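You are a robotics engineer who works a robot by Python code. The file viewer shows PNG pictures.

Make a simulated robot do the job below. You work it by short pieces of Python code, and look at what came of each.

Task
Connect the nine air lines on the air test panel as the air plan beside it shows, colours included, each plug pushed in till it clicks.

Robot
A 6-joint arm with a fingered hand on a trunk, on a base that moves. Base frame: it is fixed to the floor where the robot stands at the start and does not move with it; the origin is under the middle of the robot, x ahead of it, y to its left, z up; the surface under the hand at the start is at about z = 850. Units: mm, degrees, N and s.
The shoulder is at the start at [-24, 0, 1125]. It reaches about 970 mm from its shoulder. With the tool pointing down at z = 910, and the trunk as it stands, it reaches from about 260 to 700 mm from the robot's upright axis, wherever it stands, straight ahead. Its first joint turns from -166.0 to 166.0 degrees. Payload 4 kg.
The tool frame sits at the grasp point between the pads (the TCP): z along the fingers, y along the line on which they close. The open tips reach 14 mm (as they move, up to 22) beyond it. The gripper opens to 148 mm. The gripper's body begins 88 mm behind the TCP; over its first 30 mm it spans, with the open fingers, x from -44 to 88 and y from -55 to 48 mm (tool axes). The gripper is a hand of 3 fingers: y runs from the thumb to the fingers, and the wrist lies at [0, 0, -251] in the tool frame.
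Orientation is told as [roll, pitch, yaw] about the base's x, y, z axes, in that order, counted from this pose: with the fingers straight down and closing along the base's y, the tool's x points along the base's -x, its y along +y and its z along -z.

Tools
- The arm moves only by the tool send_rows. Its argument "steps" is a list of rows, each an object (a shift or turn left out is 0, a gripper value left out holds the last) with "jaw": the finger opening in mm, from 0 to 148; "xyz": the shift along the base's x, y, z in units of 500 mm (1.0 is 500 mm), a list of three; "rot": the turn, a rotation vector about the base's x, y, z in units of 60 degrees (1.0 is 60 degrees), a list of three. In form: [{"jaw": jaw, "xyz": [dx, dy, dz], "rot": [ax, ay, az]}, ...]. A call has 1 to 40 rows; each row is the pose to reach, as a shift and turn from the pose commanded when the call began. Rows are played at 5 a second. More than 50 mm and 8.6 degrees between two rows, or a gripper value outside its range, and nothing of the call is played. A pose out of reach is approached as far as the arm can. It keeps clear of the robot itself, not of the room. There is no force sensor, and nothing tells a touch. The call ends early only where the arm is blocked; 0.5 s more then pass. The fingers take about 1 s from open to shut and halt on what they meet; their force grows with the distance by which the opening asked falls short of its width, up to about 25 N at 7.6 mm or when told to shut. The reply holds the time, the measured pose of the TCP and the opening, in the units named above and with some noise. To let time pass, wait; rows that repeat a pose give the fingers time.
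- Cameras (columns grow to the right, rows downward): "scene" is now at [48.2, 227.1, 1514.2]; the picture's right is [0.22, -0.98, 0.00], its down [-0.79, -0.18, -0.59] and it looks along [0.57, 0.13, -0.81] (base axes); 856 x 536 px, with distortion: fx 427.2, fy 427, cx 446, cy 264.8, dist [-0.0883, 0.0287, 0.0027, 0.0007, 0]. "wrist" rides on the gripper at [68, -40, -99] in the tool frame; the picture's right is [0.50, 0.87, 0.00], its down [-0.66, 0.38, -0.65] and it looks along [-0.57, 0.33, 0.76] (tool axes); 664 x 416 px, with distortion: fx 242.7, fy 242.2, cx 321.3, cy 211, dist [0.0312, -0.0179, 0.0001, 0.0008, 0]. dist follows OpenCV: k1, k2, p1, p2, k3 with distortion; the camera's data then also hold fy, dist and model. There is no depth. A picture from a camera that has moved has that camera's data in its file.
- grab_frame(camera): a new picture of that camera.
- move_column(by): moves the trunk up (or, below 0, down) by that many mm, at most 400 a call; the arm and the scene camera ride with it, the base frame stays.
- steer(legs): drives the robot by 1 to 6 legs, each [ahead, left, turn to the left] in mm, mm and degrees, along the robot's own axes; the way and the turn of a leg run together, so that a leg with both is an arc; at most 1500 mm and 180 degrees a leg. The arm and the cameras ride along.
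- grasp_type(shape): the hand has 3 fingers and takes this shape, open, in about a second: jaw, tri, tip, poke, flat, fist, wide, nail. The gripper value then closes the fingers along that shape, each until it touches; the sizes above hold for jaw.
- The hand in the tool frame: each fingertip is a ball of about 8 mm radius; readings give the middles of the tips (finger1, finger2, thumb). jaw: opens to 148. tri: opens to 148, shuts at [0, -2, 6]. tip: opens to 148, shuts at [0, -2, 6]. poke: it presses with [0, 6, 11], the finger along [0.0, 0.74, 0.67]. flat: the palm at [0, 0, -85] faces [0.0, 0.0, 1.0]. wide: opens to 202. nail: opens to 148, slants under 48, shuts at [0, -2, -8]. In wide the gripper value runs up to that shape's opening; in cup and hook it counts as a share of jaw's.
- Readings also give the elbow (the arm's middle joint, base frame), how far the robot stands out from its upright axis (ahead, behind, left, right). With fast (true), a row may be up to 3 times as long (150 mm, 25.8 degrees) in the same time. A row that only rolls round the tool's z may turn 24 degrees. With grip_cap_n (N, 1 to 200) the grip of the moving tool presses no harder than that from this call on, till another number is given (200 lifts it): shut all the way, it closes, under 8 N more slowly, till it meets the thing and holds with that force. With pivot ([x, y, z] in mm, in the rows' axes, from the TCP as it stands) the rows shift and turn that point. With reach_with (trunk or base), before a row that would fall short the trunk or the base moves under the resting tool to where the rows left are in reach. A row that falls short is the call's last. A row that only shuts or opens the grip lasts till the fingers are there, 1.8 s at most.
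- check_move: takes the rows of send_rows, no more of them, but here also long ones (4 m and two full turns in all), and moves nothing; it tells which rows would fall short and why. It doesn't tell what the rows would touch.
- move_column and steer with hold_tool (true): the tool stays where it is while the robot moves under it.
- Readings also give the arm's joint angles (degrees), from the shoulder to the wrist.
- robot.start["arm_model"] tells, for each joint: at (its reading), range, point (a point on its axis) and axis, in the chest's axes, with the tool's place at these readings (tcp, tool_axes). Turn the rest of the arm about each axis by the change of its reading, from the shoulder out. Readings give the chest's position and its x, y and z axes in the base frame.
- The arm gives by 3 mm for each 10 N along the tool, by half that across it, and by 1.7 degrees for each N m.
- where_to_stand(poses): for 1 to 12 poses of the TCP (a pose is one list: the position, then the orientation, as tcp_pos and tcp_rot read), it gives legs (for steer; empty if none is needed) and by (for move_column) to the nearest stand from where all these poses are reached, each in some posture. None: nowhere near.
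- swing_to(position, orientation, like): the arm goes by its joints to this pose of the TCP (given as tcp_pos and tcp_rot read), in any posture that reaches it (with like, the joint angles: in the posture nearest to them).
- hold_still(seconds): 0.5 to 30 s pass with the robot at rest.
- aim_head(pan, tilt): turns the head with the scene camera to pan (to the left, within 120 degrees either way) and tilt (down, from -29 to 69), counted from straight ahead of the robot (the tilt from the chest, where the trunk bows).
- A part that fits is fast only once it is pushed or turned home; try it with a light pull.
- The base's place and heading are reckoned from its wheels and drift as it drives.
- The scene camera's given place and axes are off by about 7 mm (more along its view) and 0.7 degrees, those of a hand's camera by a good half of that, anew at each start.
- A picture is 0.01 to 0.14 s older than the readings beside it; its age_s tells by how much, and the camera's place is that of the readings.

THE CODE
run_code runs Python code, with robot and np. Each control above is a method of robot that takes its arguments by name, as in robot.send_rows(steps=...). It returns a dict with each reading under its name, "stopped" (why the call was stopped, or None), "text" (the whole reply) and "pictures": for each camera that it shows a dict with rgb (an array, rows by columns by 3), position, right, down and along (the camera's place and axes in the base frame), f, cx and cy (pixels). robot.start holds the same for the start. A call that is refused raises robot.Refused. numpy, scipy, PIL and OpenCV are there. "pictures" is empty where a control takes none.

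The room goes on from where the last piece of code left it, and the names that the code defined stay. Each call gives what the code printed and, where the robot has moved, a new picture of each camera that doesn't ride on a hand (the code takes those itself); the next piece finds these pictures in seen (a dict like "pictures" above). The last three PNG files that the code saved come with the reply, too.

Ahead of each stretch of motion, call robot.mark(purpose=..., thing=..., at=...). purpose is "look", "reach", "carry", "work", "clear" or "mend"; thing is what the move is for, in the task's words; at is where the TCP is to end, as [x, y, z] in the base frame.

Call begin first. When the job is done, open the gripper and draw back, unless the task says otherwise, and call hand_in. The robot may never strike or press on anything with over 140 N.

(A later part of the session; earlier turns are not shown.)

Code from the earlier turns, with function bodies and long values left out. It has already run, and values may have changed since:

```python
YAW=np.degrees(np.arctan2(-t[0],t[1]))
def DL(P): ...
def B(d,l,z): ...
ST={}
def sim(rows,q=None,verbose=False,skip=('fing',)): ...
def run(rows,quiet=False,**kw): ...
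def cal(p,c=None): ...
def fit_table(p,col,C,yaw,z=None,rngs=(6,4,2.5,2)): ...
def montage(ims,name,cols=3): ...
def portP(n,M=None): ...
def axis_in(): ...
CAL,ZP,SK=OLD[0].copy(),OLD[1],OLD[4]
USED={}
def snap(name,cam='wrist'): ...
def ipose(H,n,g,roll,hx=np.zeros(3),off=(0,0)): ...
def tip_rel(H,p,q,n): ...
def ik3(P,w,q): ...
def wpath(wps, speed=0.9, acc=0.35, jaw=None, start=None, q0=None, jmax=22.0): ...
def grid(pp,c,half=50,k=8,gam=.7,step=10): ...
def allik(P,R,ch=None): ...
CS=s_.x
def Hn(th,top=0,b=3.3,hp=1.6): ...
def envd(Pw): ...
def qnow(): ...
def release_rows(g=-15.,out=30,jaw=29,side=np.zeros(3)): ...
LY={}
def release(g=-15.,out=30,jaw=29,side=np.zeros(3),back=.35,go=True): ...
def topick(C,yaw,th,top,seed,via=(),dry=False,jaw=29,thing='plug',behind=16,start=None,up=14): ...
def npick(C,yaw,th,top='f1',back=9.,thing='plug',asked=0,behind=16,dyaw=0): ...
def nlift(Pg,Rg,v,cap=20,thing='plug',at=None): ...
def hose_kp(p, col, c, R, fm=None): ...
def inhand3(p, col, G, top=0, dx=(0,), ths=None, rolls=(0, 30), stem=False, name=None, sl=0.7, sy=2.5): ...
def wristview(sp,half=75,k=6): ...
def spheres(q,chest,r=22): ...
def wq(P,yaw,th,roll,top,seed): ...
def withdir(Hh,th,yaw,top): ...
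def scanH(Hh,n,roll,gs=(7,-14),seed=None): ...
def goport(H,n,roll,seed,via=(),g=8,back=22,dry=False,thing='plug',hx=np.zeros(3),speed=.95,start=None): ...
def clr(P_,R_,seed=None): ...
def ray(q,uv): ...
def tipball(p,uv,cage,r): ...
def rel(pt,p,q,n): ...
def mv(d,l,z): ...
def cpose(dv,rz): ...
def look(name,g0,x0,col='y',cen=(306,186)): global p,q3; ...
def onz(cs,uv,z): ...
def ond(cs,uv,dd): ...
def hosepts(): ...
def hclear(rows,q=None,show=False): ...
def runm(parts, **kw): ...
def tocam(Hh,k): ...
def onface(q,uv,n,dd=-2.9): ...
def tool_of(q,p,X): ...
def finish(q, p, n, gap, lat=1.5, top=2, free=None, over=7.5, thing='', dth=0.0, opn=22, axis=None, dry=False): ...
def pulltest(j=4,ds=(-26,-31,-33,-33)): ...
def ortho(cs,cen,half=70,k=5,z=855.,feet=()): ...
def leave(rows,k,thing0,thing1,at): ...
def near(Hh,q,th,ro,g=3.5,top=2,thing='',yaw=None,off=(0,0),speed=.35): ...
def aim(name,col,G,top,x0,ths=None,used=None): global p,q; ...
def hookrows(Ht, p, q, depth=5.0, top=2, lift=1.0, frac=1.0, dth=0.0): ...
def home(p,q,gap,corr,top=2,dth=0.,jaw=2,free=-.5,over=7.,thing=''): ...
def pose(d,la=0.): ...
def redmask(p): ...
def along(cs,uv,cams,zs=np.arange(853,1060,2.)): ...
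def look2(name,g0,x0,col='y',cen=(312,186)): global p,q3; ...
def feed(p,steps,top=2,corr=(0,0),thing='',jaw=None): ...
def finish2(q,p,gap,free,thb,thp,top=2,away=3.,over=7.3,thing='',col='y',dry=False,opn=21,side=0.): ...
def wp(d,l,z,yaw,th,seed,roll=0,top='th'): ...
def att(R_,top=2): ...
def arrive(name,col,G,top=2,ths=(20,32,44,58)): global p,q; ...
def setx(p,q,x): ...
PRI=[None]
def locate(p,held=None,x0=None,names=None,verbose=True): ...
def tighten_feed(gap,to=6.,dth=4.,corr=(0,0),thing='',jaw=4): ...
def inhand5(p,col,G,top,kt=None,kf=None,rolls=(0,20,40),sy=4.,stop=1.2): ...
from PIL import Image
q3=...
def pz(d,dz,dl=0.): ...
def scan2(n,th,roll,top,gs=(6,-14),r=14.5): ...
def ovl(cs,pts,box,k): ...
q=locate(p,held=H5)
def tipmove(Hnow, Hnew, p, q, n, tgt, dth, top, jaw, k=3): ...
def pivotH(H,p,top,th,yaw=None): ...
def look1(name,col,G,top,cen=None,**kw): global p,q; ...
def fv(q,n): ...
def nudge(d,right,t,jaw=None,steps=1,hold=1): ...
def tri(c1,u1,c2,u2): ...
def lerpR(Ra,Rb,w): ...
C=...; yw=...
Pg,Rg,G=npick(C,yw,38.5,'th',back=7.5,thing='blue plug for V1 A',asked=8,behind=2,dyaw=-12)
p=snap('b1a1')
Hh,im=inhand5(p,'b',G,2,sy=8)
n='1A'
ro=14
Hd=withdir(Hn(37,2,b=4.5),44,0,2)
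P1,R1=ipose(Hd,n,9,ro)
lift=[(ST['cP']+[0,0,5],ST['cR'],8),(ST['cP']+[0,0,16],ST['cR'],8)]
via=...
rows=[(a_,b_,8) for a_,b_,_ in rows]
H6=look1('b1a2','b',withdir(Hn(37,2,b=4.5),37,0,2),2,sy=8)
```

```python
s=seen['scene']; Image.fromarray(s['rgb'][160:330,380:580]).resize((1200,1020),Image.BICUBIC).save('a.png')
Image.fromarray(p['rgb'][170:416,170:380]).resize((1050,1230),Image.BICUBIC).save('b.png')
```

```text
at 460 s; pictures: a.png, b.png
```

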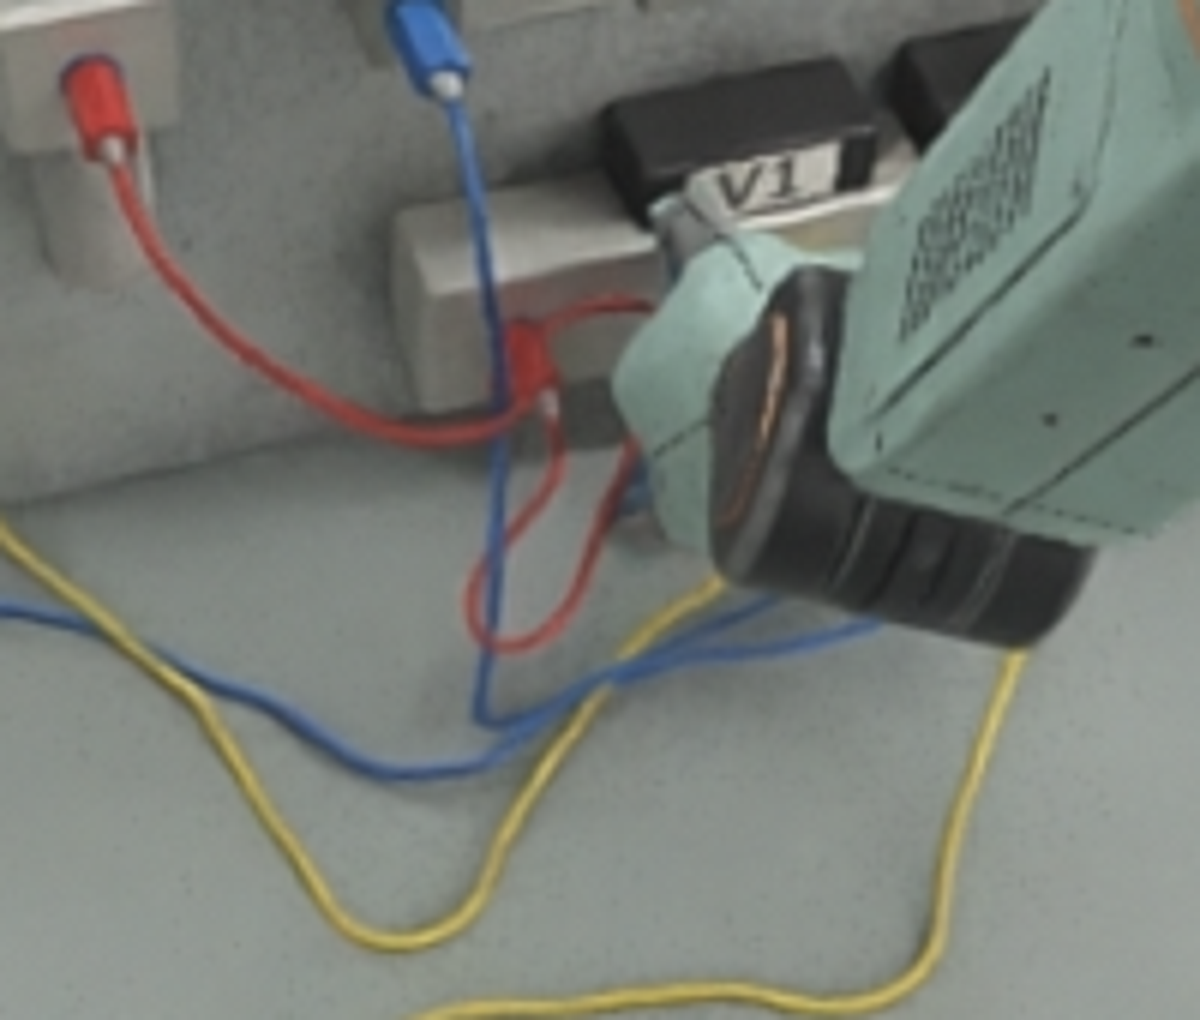

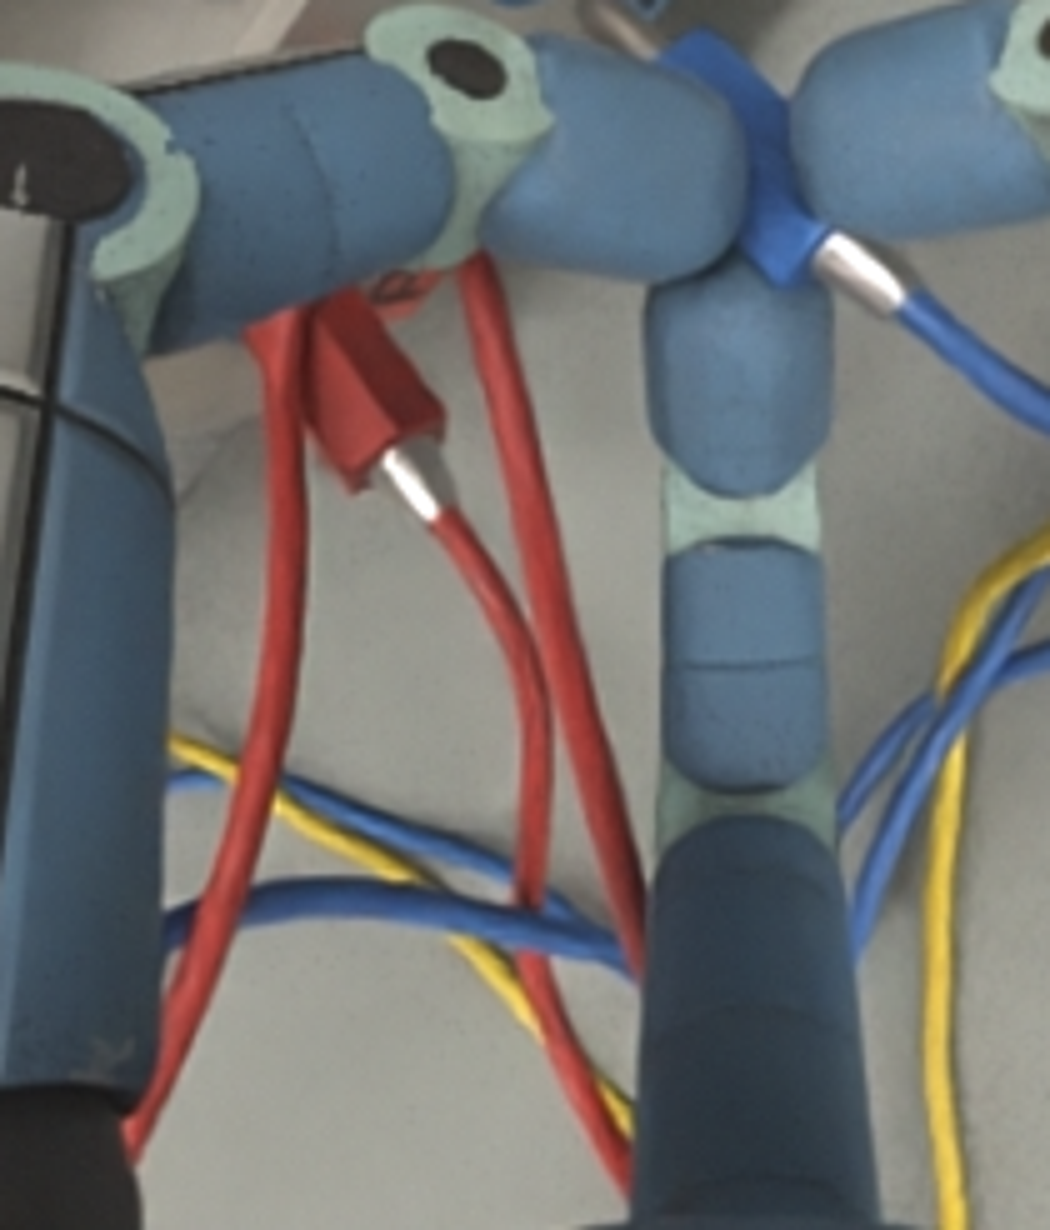

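```python
ud=DL(q['position']-portP(n)); ud/=np.linalg.norm(ud); x_=q['x'].copy(); x_[:3]-=ud*.8; q=setx(p,q,x_); print(tip_rel(H6,p,q,n))
rows=tipmove(H6,H6,p,q,n,(-1.5,0,.2),1,2,8,k=2)
robot.mark(purpose='work',thing='blue plug into V1 A',at=[float(v) for v in rows[-1][0]+mv(6,0,3)])
run(rows+[rows[-1]]); print(ST['tips'].ravel()); H8=look1('b1a3','b',H6,2,sy=8); print(tip_rel(H6,p,q,n))
```

```text
(array([-6.8 ,  1.56, -0.36]), array([  3.09,   5.47, -10.96]))
t 461.1 tcp [725.44 -50.63 925.  ] err [-2.07  0.22  1.52] rot err 0.32 open 9.2 q [-12.8  30.9 117.   22.2 -23.3 145.4]
[ 13.    7.4  -6.6 -13.2   7.2  -6.9   0.5 -11.2  -8.7]
fit c [-1.2 -0.3 -0.5] yaw -3.3 th 30.7 tip [21.8 -1.8 13.1] tips [ -7.7 -13.1   2.5  -9.2  13.    2.    6.4   0.6  13.3] score [28, 28, 28]
hand off [ 0.53 -0.29  0.54  0.3   0.06 -0.43] sd [0.33 0.17 0.51] {'1A': 22, '1B': 14} score 33
tip (array([-3.35, -4.08,  5.58]), array([ -0.88,  14.7 , -12.68])) off [-0.75 -1.09  2.51] [array([-38. , -15.9,   1.7]), array([-37.9,   9.6,  -4.1]), array([-26.2,  -0.5,  13. ])]
(array([-1.29, -1.16,  1.3 ]), array([  3.13,   6.43, -11.54]))
at 461 s; pictures: scene, a.png
```

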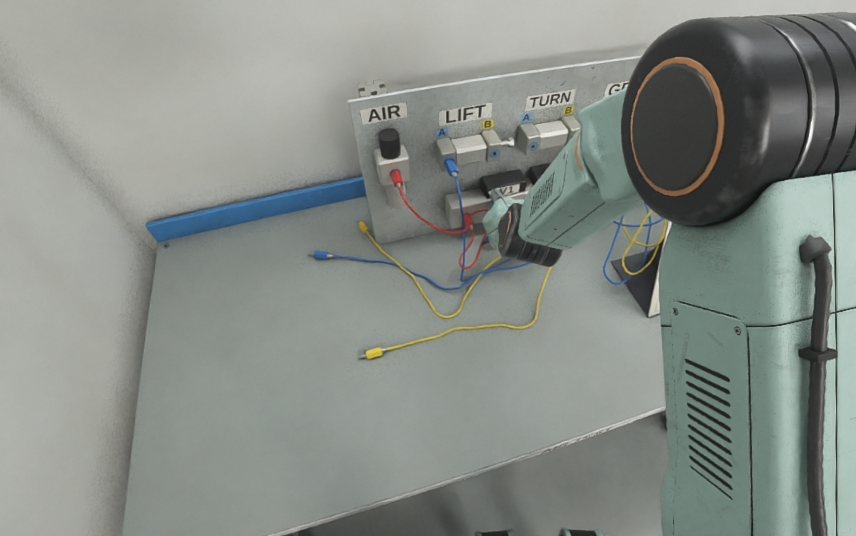

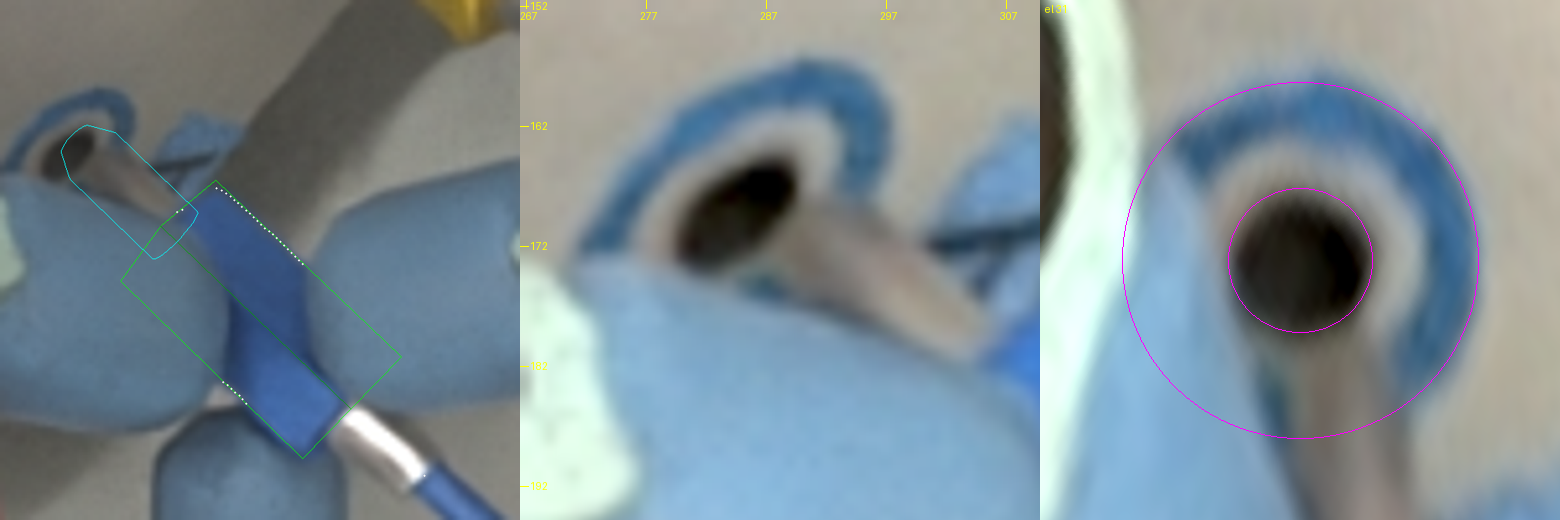

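```python
H7,im=inhand5(p,'b',H6,2,kt=np.array([289.9,169.3]),sy=8,stop=.7); print(tip_rel(H7,p,q,n),fv(q,n))
montage([im,grid(p,(315,190),half=50,k=7)],'a.png',2)
```

```text
fit c [-2.   0.6  0.7] yaw 2.4 th 39.9 tip [18.5  1.7 17.8] tips [ -9.3 -13.3   1.6  -8.3  12.9   2.9   4.1  -1.8  15.6] score [29, 29, 29]
(array([-2.37, -2.04, -0.72]), array([  2.49,   4.41, -14.61])) (array([-0.01, -0.92, -0.38]), array([-0.  , -0.38,  0.92]))
at 461 s; pictures: a.png
```

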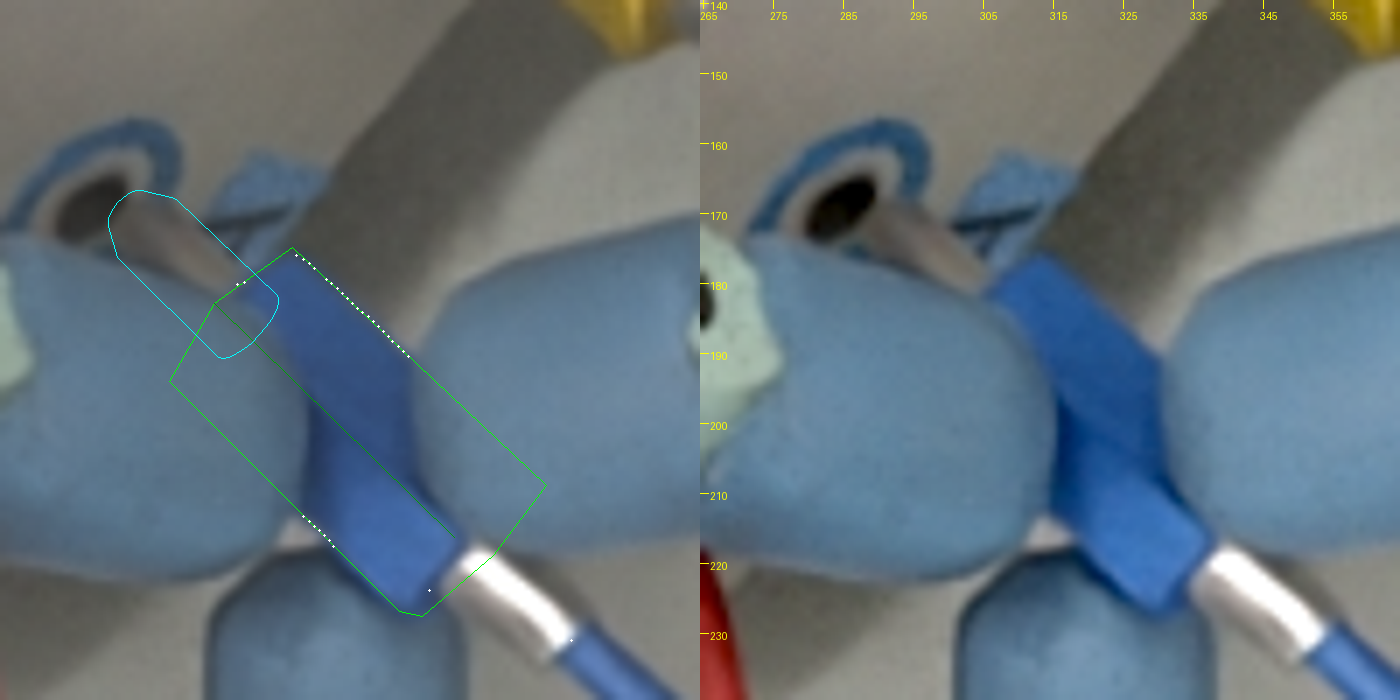

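```python
nudge(.7,-2.2,.5)
print(ST['tips'].ravel()); H8=look1('b1a4','b',H7,2,sy=8,stop=.7,kt=np.array([289.9,169.3])); print(tip_rel(H7,p,q,n))
```

```text
shift [0.72 1.84 1.31]
t 462.7 tcp [725.77 -47.8  925.8 ] err [-2.46  1.21  1.02] rot err 0.32 open 9.1 q [-13.1  30.9 116.7  22.9 -23.1 144.9]
[ 12.8   6.1  -7.5 -13.1   5.5  -6.4   0.5 -11.2  -8.7]
fit c [-1.2  0.2 -0.1] yaw 4.3 th 41.2 tip [18.9  2.2 17.5] tips [ -9.6 -12.4   1.5  -6.4  13.3   2.8   3.6  -1.9  14.5] score [10, 10, 10]
hand off [ 1.42 -0.44 -0.02  0.4   0.03 -0.36] sd [0.31 0.16 0.48] {'1A': 27, '1B': 19} score 40
tip (array([-1.13,  0.04,  1.11]), array([  4.16,   2.71, -12.32])) off [-0.28 -1.5   2.66] [array([-36.5, -14. ,   4.6]), array([-35.2,  11.1,  -1.8]), array([-25.1,   0.9,  14.4])]
(array([-1.2 , -0.58,  0.77]), array([  2.56,   4.48, -14.53]))
at 463 s; pictures: scene, a.png
```

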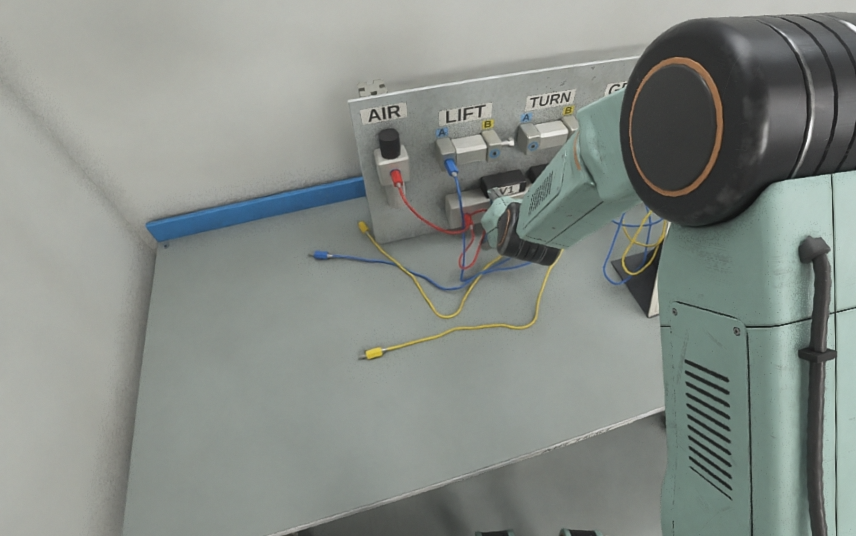

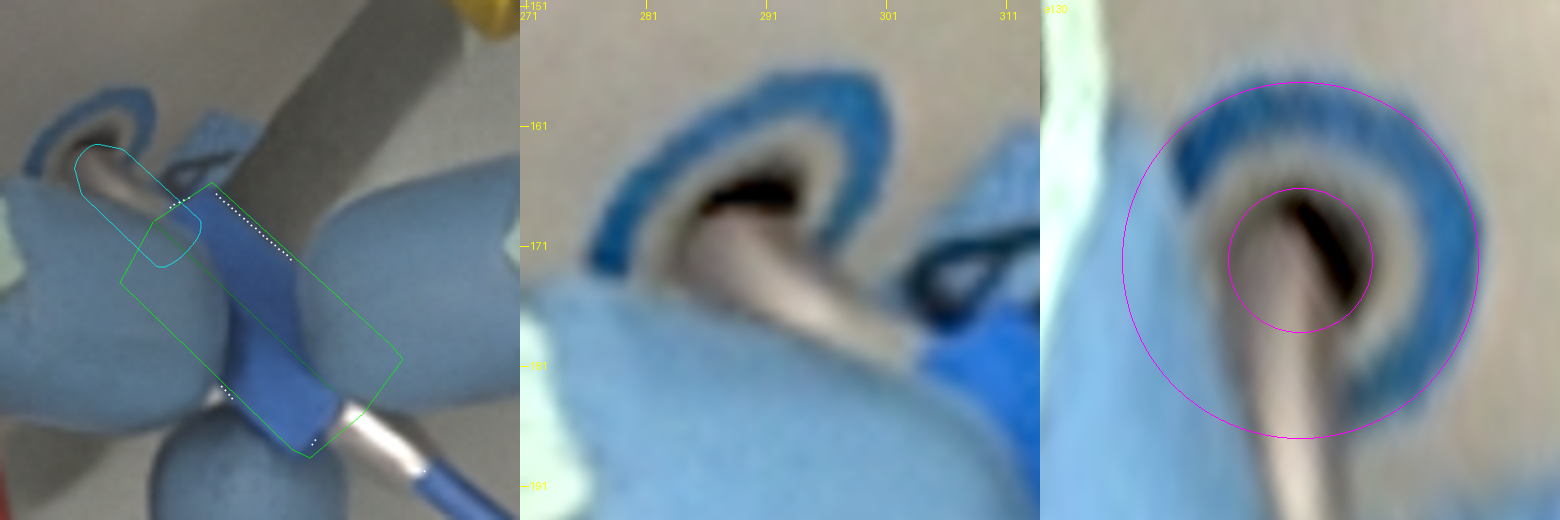

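```python
H9,im=inhand5(p,'b',H7,2,kt=np.array([285.6,168.4]),sy=8,stop=.7); print(tip_rel(H9,p,q,n),fv(q,n))
x_=q['x'].copy(); x_[:3]-=ud*1.5; qb=setx(p,q,x_); print(tip_rel(H9,p,qb,n))
r=robot.hold_still(seconds=.5) if False else None
p2=snap('b1a4b')
montage([im,grid(p2,(315,190),half=50,k=7)],'a.png',2)
```

```text
fit c [-0.8  0.2 -0.4] yaw 0.9 th 34.4 tip [21.3  0.6 14.7] tips [ -8.7 -12.9   2.7  -7.1  13.    2.4   5.1  -0.9  13.6] score [24, 24, 24]
(array([-1.36, -0.68,  5.03]), array([  2.46,  10.14, -13.2 ])) (array([-0.01, -0.93, -0.37]), array([-0.  , -0.37,  0.93]))
(array([-0.56, -0.21,  3.86]), array([  2.46,  10.14, -13.2 ]))
at 463 s; pictures: a.png
```

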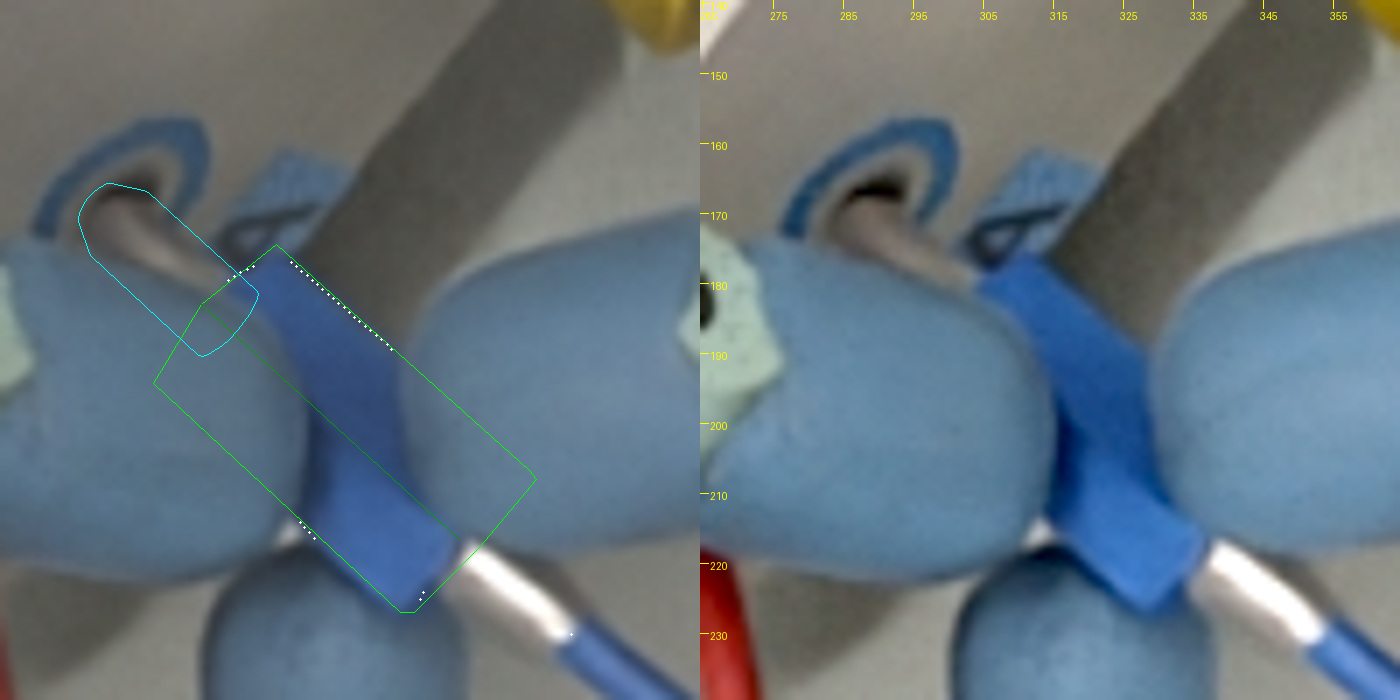

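```python
x_=q['x'].copy(); x_[:3]=[1.2,-.5,.3]; print(tip_rel(H6,p,setx(p,q,x_),n))
v_,u_=fv(q,n); c=v_*1.+u_*.1; P0,R_=ST['cP'],ST['cR']; j=ST['jaw']
rows=[(P0+mv(*(np.array(v)+c)),R_,j) for v in [(0,0,0),(1.5,0,0),(3,0,.2),(3.8,.3,1.3),(3.8,.3,1.3)]]
run(rows); x=look2('b1a5',10,[1,-.5,.3],col='b'); print(x)
```

```text
(array([1.36, 1.3 , 0.43]), array([  3.2 ,   6.5 , -11.45]))
t 464.2 tcp [730.55 -48.2  927.8 ] err [-1.46  1.52  2.  ] rot err 0.28 open 9.1 q [-13.   31.  116.1  23.6 -22.5 144.2]
1A gap 10.4 yaw 2.6 pitch 4.7 roll -4 score 30 rings {'1A': 22, '1B': 16} hand off [-0.41 -1.11  2.3 ]
[array([-32.8, -14.3,   5.3]), array([-32.9,  11.2,  -1.7]), array([-21.4,   0.6,  15.1])]
[10.41  2.62  4.69 -4.1   0.06  0.02]
at 464 s; pictures: scene, a.png
```

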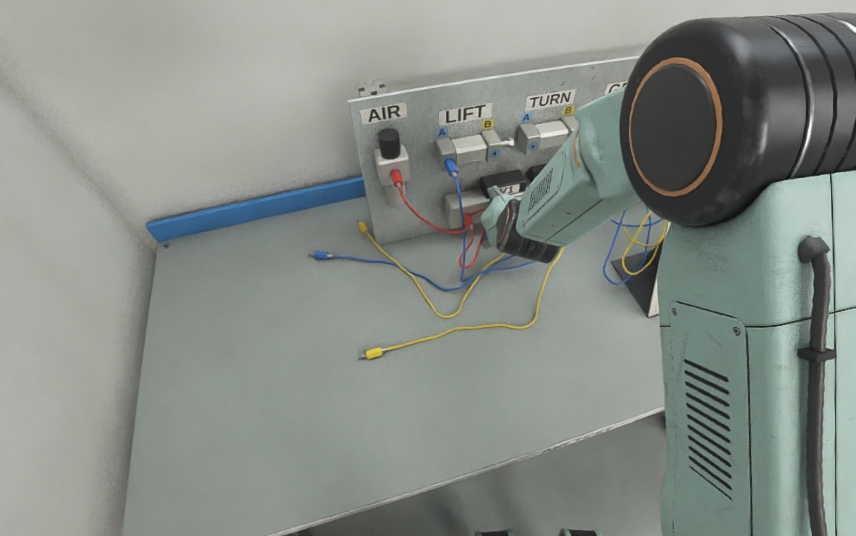

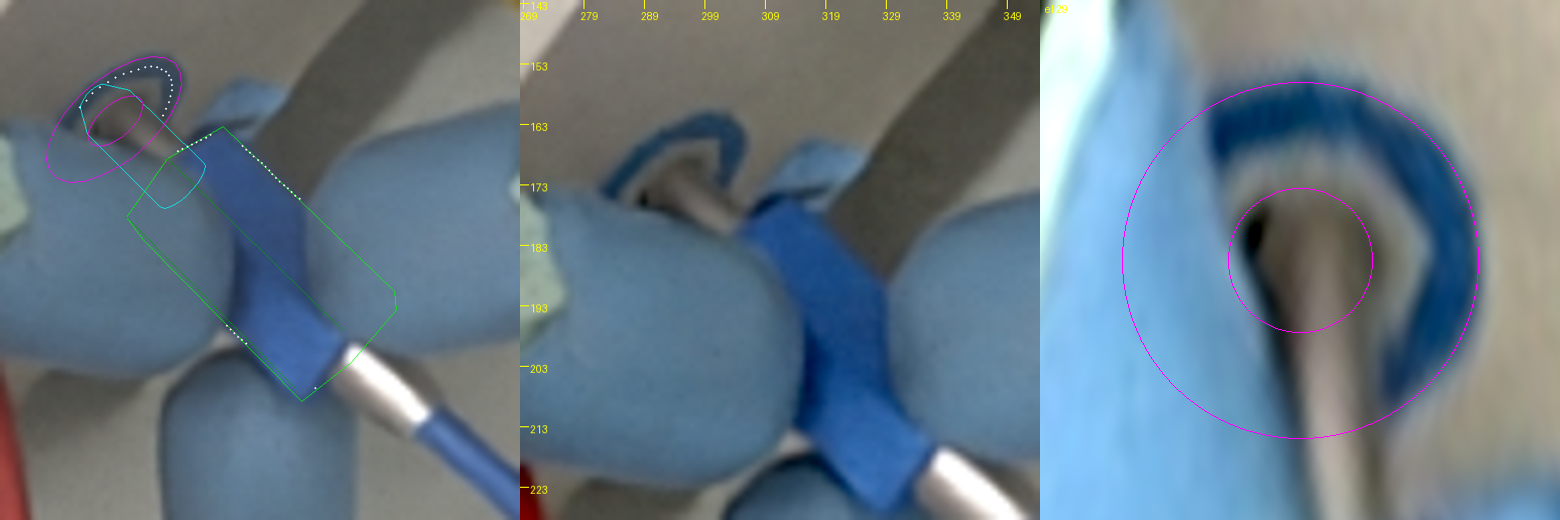

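```python
PRI[0]=[.6,-.6,.9]
run([(ST['cP']+mv(.3,.8,1.),ST['cR'],4.5)],quiet=True,grip_cap_n=200)
feed(p,[(1.8,2.5),(3.6,5),(5.2,7)],top=2,corr=(.6,.6),thing='blue plug into V1 A')
x=look2('b1a6',6,[.5,-.5,.5],col='b'); print(x)
a,b=finish2(q3,p,6.2,[.2,-.6,.9],50,52,top=2,thing='blue plug into V1 A',dry=True,opn=20)
```

```text
[(2, 'plugs', 'fing2a'), (3, 'manif', 'fing1t'), (44, 'cyl', 'fing5t'), (45, 'panel', 'fing2t')]
t 466.2 tcp [733.49 -47.83 930.4 ] err [-4.03  0.26  1.84] rot err 0.34 open 6.7 q [-12.2  32.4 118.9  11.8 -32.2 155.2]
[ 12.9   5.2  -6.9 -12.8   6.5  -6.7   0.1  -6.5 -12. ]
1A gap 6.1 yaw 2.2 pitch 1.1 roll -12 score 21 rings {'1A': 27, '1B': 16} hand off [-1.34 -1.18  1.01]
[array([-27.3, -13. ,   5.8]), array([-27.8,  11.7,  -1.2]), array([-24.1,   2.2,  15. ])]
[  6.1    2.2    1.13 -12.34   0.08  -0.03]
from [-27.2   0.2   3.3] 52.0 clear [(7, 'plugs', 'fing2a'), (8, 'manif', 'fing1t')] [(8, 'manif', 'fing2t'), (10, 'plugs', 'fing2a')] [(3, 'plugs', 'fing2a'), (4, 'manif', 'fing2t'), (47, 'cyl', 'fing4t')]
at 466 s; pictures: scene, a.png
```

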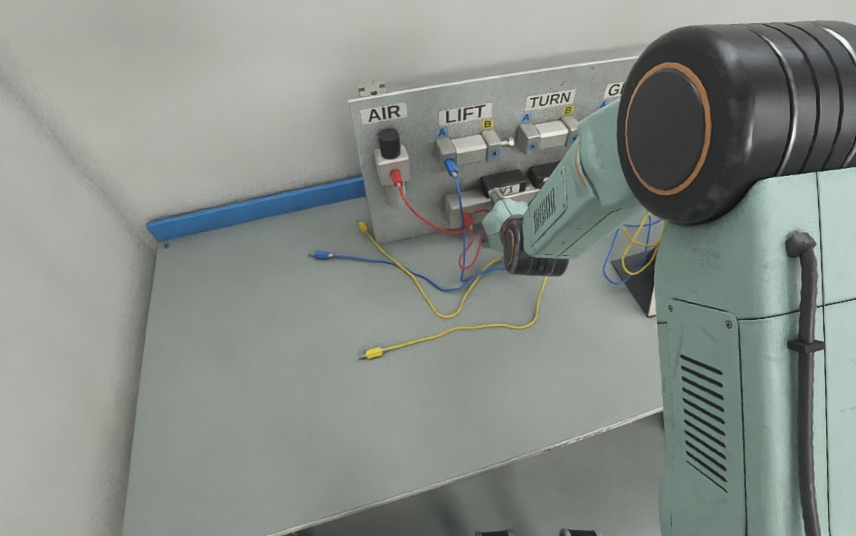

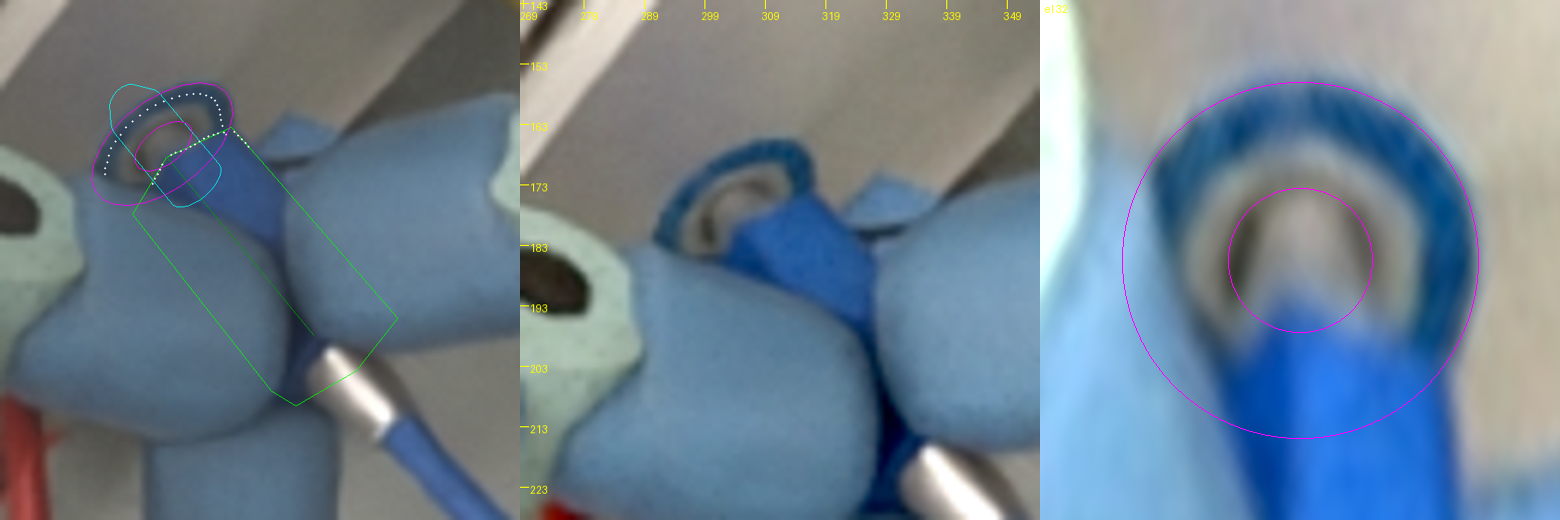

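```python
finish2(q3,p,6.1,[0,-.8,.9],50,52,top=2,thing='blue plug into V1 A',opn=19,over=7.)
x=look2('b1a7',0.5,[-6,-.5,1],col='b'); print(x)
```

```text
from [-27.4   0.    3.3] 52.0 clear [(7, 'manif', 'fing1t'), (7, 'plugs', 'fing2a')] [(8, 'manif', 'fing2t'), (9, 'plugs', 'fing2a')] [(3, 'plugs', 'fing2a'), (4, 'manif', 'fing2t'), (46, 'panel', 'fing2t')]
t 469.3 tcp [735.91 -46.37 927.4 ] err [-7.2   1.5   0.87] rot err 0.43 open 10.3 q [-12.4  32.9 118.4  12.5 -32.2 154.5]
[ 11.3   7.7  -8.2 -11.9   8.3  -7.9   0.3  -8.6 -11.5]
1A gap -2.3 yaw -3.9 pitch 10.8 roll 48 score 41 rings {'1B': 19} hand off [-4.81 -0.54 -0.73]
[array([-27.7, -10.9,   0.7]), array([-27.8,  11.4,  -5.5]), array([-20.3,   3.3,  12.5])]
[-2.29 -3.88 10.77 48.25 -0.26 -0.04]
at 469 s; pictures: scene, a.png
```

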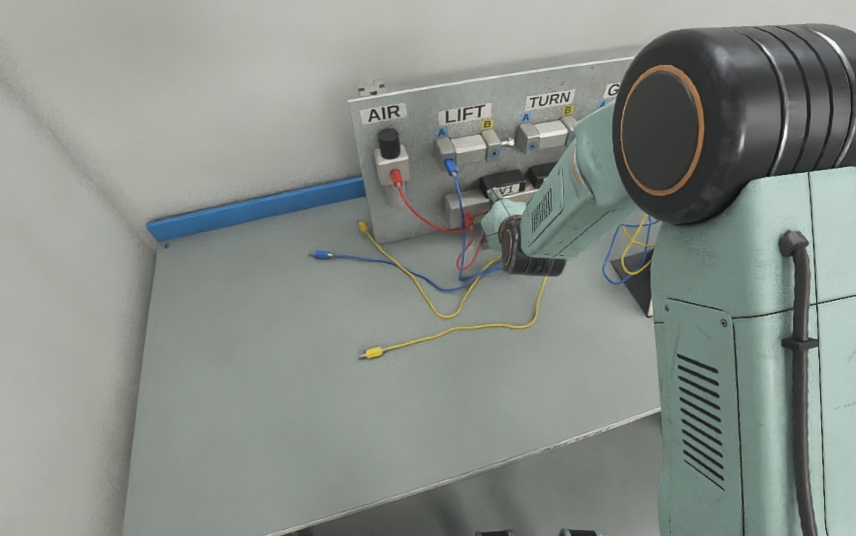

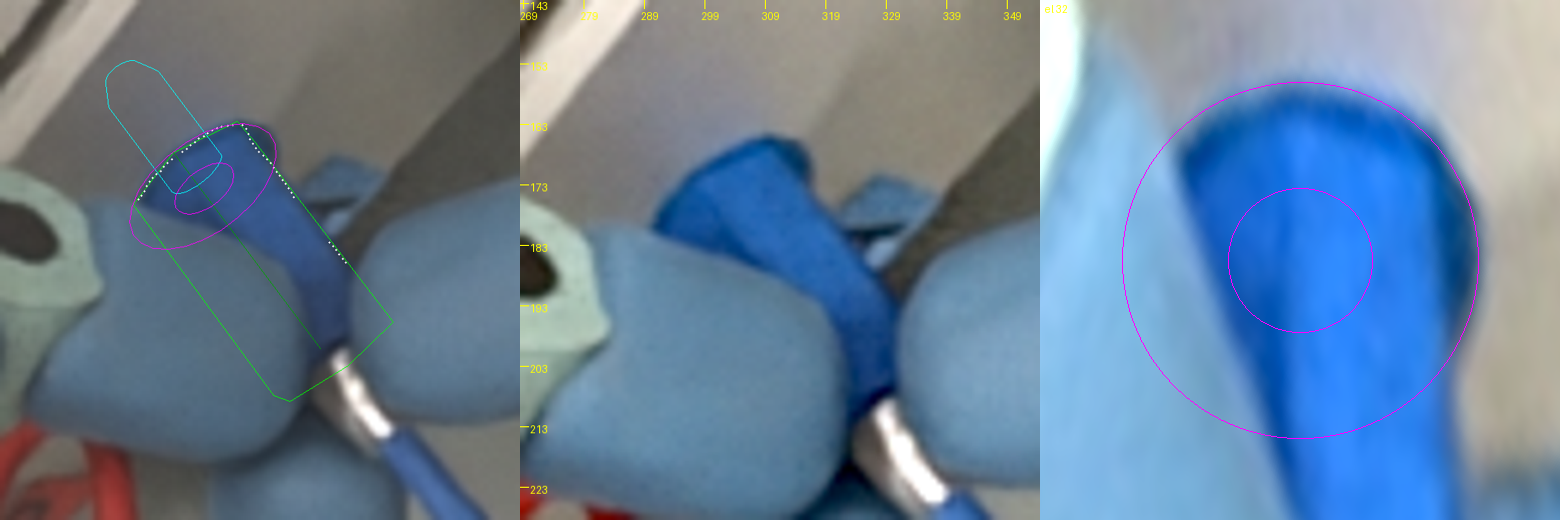

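```python
pulltest(4,(-27,-31,-33.5,-33.5)); x=look2('b1a8',.5,[0,0,1],col='b'); print(x)
s=seen['scene']; cs=cal(s,CS)
f=fit_table(cs,'b',onz(cs,(321,255),ZP),YAW+65); print('B1b',DL(f[0]),f[1]-YAW,f[3]); LY['B1b']=(f[0],f[1])
for nm_,col in [('Y2b','y'),('Y1a','y')]:
    f=fit_table(cs,col,*LY[nm_]); print(nm_,DL(f[0]),round(f[1]-YAW),round(f[3],2),len(f[2])); LY[nm_]=(f[0],f[1])
ortho(cs,(710,160),half=200,k=3).save('b.png')
```

```text
t 470.6 tcp [731.19 -47.14 928.2 ] err [-0.23  0.61  1.67] rot err 0.35 open 6.2 q [-12.3  32.6 119.6  12.  -33.3 155. ]
[ 11.1   5.3  -7.3 -11.7   4.8  -6.7   0.4  -5.2 -13.6]
1A gap -0.9 yaw -1.5 pitch 3.5 roll 43 score 47 rings {'1B': 18} hand off [ 1.   -0.93  0.62]
[array([-31.4, -10.7,   3.3]), array([-30.6,  11.4,  -2.1]), array([-29.9,   2.6,  12.6])]
[-0.91 -1.52  3.5  43.2   0.79  0.27]
B1b [802.18 294.01 859.92] 65.07844049191982 0.22113628630997403
Y2b [847.28 201.24 859.92] 16 0.29 18
Y1a [563.71 237.06 859.92] 90 0.14 31
at 471 s; pictures: scene, a.png, b.png
```

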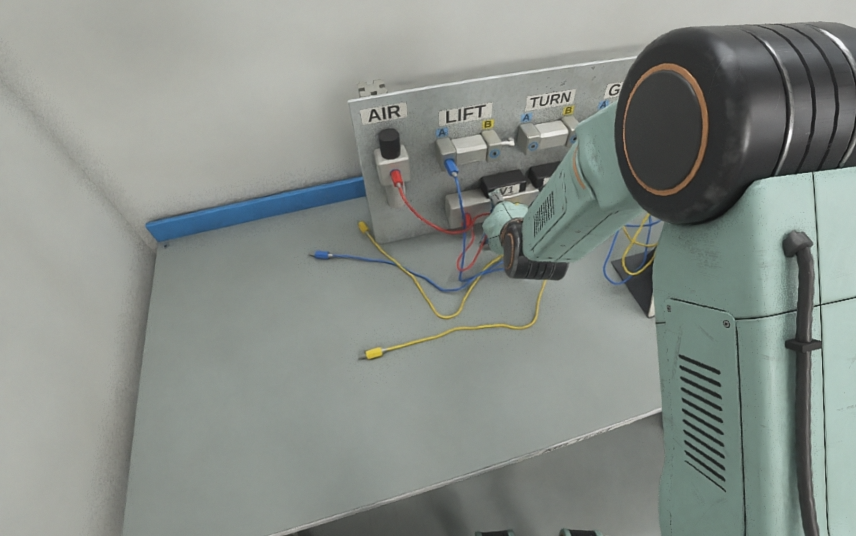

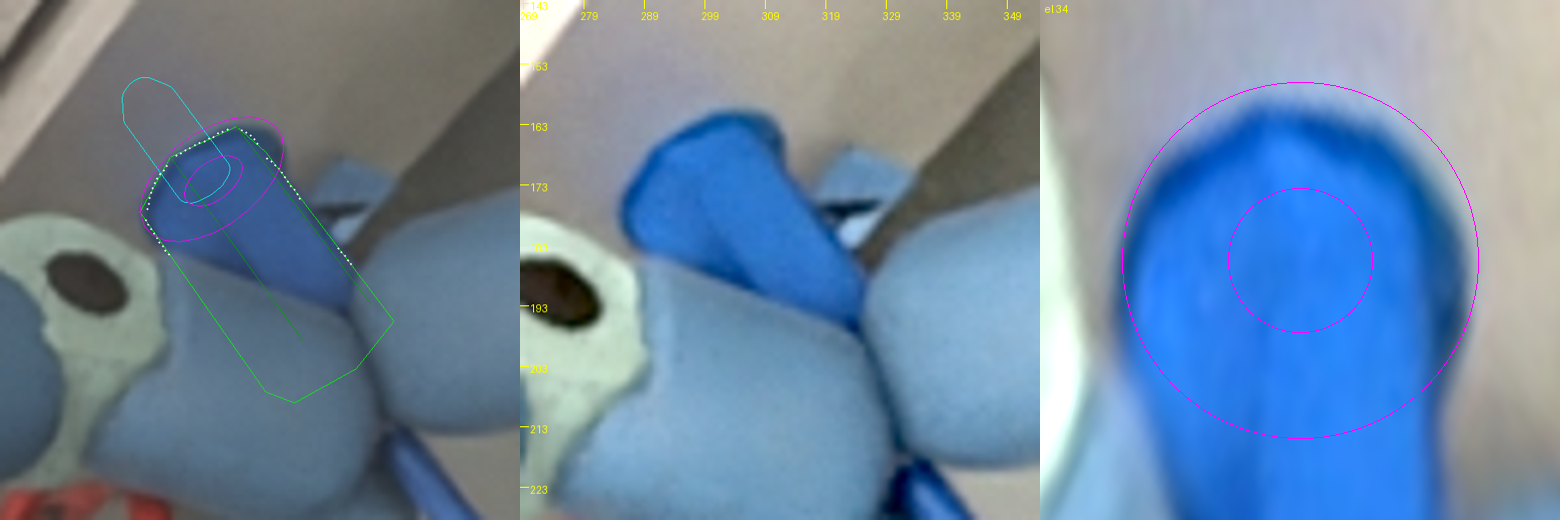

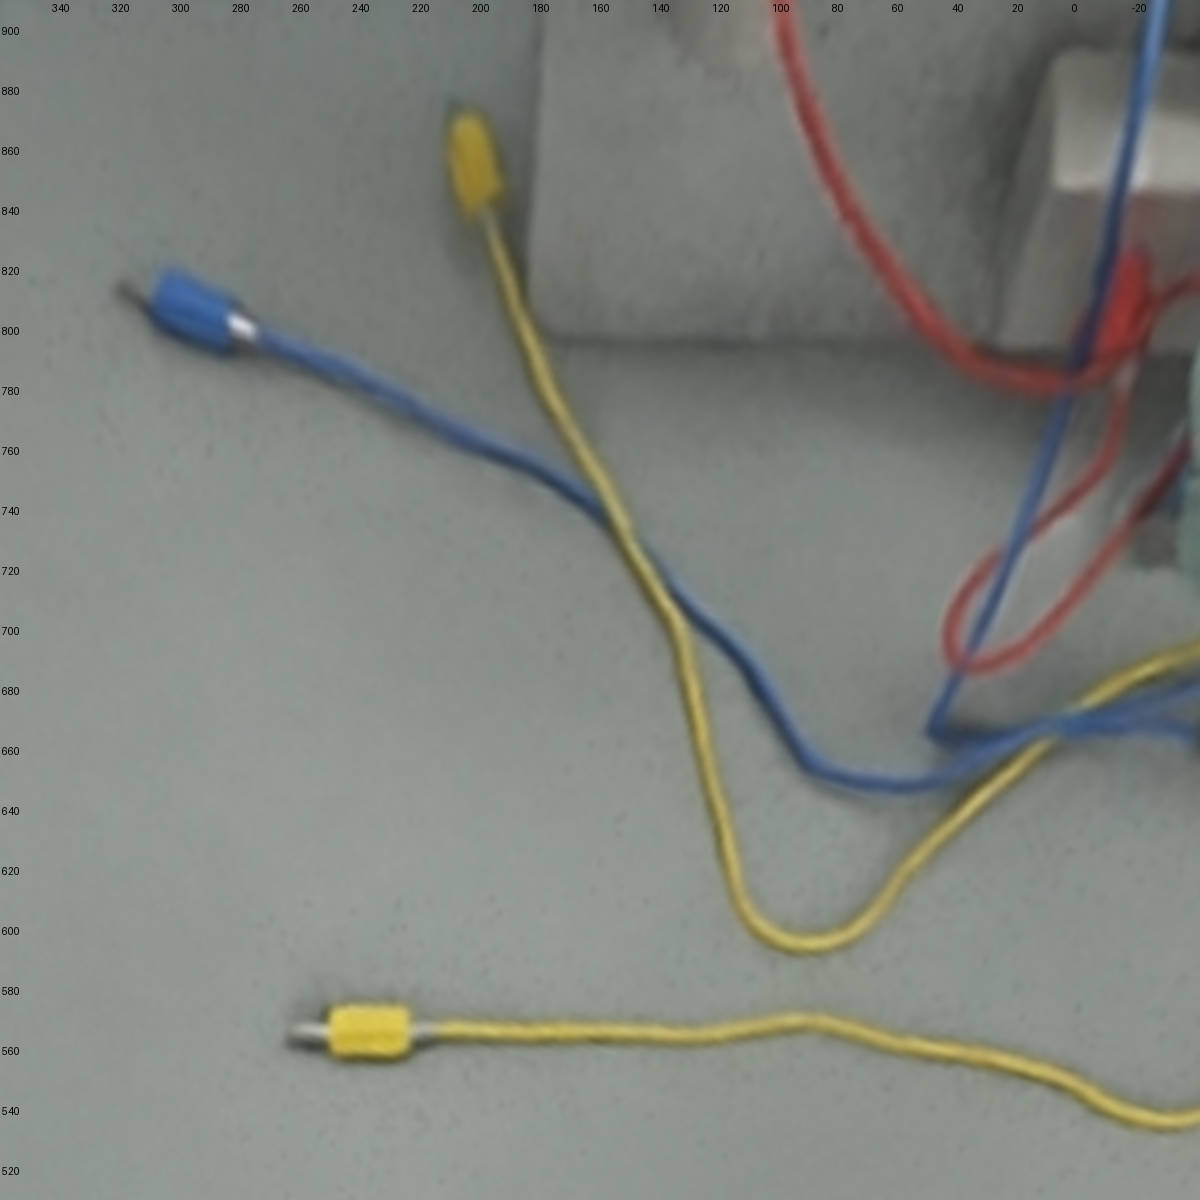

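```python
USED['1A']=1
P0,R_=ST['cP'],ST['cR']; u=ST['u']
rel_rows=[(P0+u*1.-axis_in()*.5,R_,17),(P0+u*13-axis_in()*8+mv(0,-3,0),R_,20)]
via=[(B(685,-58,965),[10,-24,152]),(B(610,-45,1005),[2,-8,150]),(B(555,30,1030),[-8,5,150])]
rows=rel_rows+wpath(via,speed=.95,jaw=22,start=rel_rows[-1]); sim(rows,verbose=True); print([att(r_[1],2) for r_ in rows[::2]])
robot.mark(purpose='clear',thing='blue plug in V1 A',at=[float(v) for v in rows[-1][0]])
run(rows); p=snap('c1'); Image.fromarray(p['rgb']).resize((1328,832),Image.BICUBIC).save('w.png')
```

```text
0 [730.92 -47.5  927.5 ] [-12.06  32.56 119.8   10.99 -33.56 155.77] 0.0 1 (64, 'cyl', 'cam')
1 [723.45 -47.52 939.14] [-12.    30.35 121.48  11.04 -33.04 155.65] 0.0 2 (71, 'cyl', 'cam')
2 [710.32 -53.39 948.61] [-11.14  27.46 123.12  10.86 -29.86 154.03] 0.0 3 (79, 'cyl', 'cam')
3 [681.72 -57.96 966.97] [ -9.83  21.54 126.43   9.84 -23.27 151.86] 0.0 7 (98, 'cyl', 'cam')
4 [641.02 -53.12 989.38] [ -8.79  13.73 130.73   6.08 -14.64 150.45] 0.0 9 (127, 'cyl', 'cam')
5 [ 601.04  -40.41 1009.33] [ -8.89   6.31 134.27   0.84  -5.96 149.86] 0.0 9 (149, 'sign', 'cam')
6 [ 573.96   -9.42 1022.05] [-12.13   1.25 136.47  -1.69   0.31 147.84] 0.0 6 (171, 'plugs', 'cam')
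7 [ 560.47   16.8  1027.86] [-15.47  -1.09 137.35  -6.33   3.61 149.66] 0.0 5 (167, 'plugs', 'cam')
8 [ 555.   30. 1030.] [-17.29  -1.92 137.6   -7.82   5.   149.81] 0.0 2 (165, 'plugs', 'cam')
rows 9 end q [-17.29  -1.92 137.6   -7.82   5.   149.81] max dq 9 max err 0.0 clear (64, 'cyl', 'cam', 0)
['lean 53 head -1 roll -14', 'lean 51 head 1 roll -15', 'lean 43 head 9 roll -16', 'lean 35 head 24 roll -17', 'lean 32 head 33 roll -18']
t 473.0 tcp [ 554.04   30.46 1031.3 ] err [-0.96  0.46  1.3 ] rot err 0.15 open 22.2 q [-17.6  -2.4 137.6 -10.6   5.6 152.9]
at 473 s; pictures: scene, w.png
```

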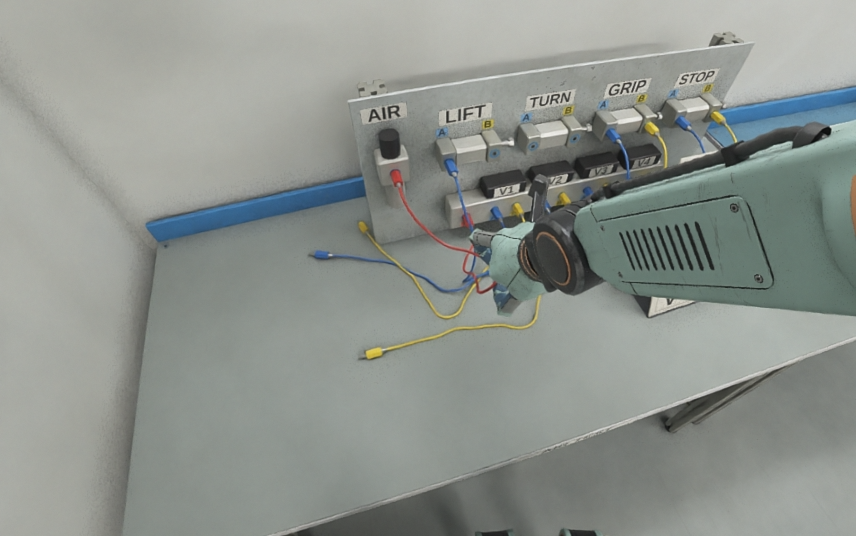

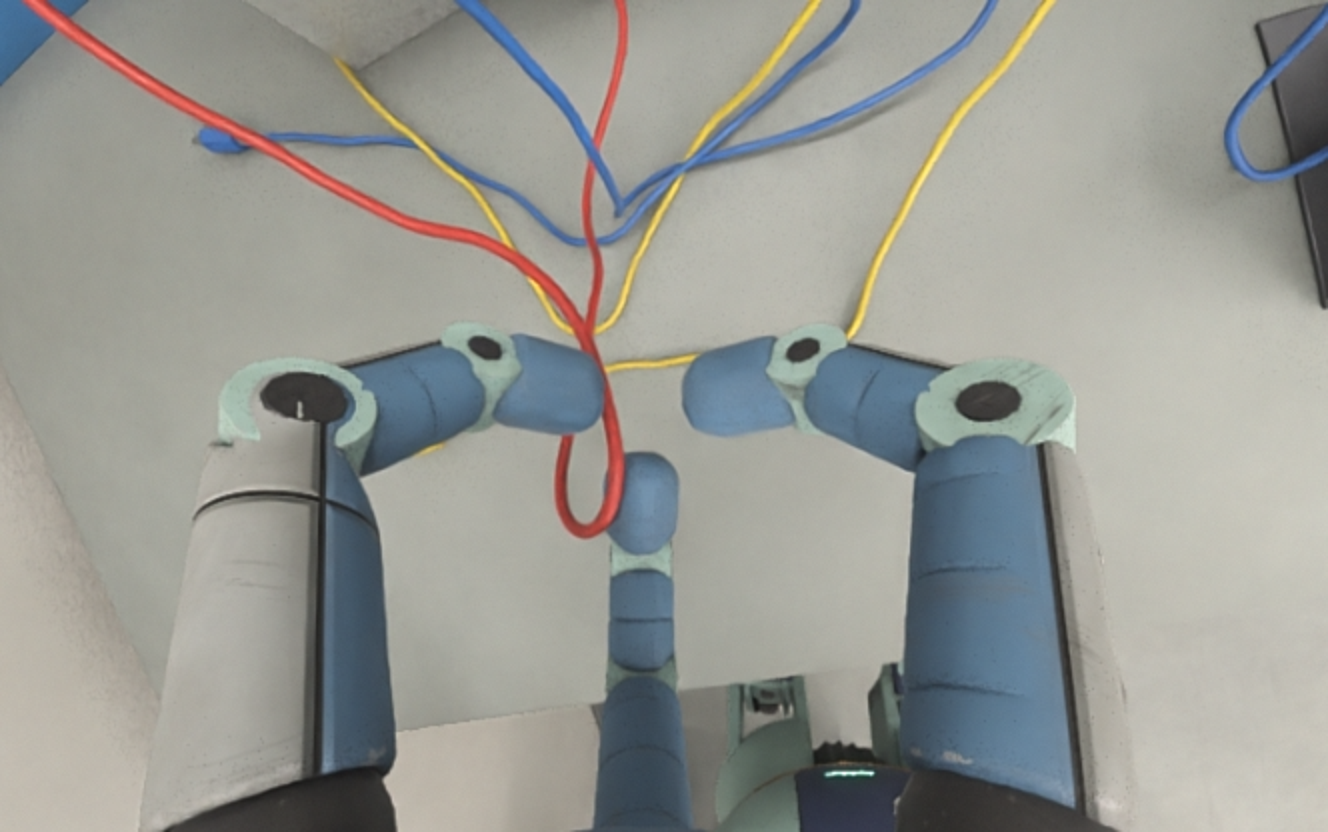

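```python
P0,R_=ST['cP'],ST['cR']
rows=[(P0+mv(-6,3,0),R_,45),(P0+mv(-18,10,4),R_,60),(P0+mv(-28,22,10),R_,60),(P0+mv(-32,35,14),R_,60)]
robot.mark(purpose='clear',thing='red hose',at=[float(v) for v in rows[-1][0]])
sim(rows); run(rows); p=snap('c2'); Image.fromarray(p['rgb']).resize((1328,832),Image.BICUBIC).save('w.png')
```

```text
rows 4 end q [-24.82  -7.51 141.41 -35.86   8.86 172.  ] max dq 10 max err 39.9 clear (170, 'plugs', 'cam', 0)
t 474.3 tcp [ 525.01   58.53 1044.6 ] err [ 2.  -6.8  0.6] rot err 0.64 open 59.4 q [-22.9  -7.6 141.1 -25.6   8.4 171.8]
at 475 s; pictures: scene, w.png
```

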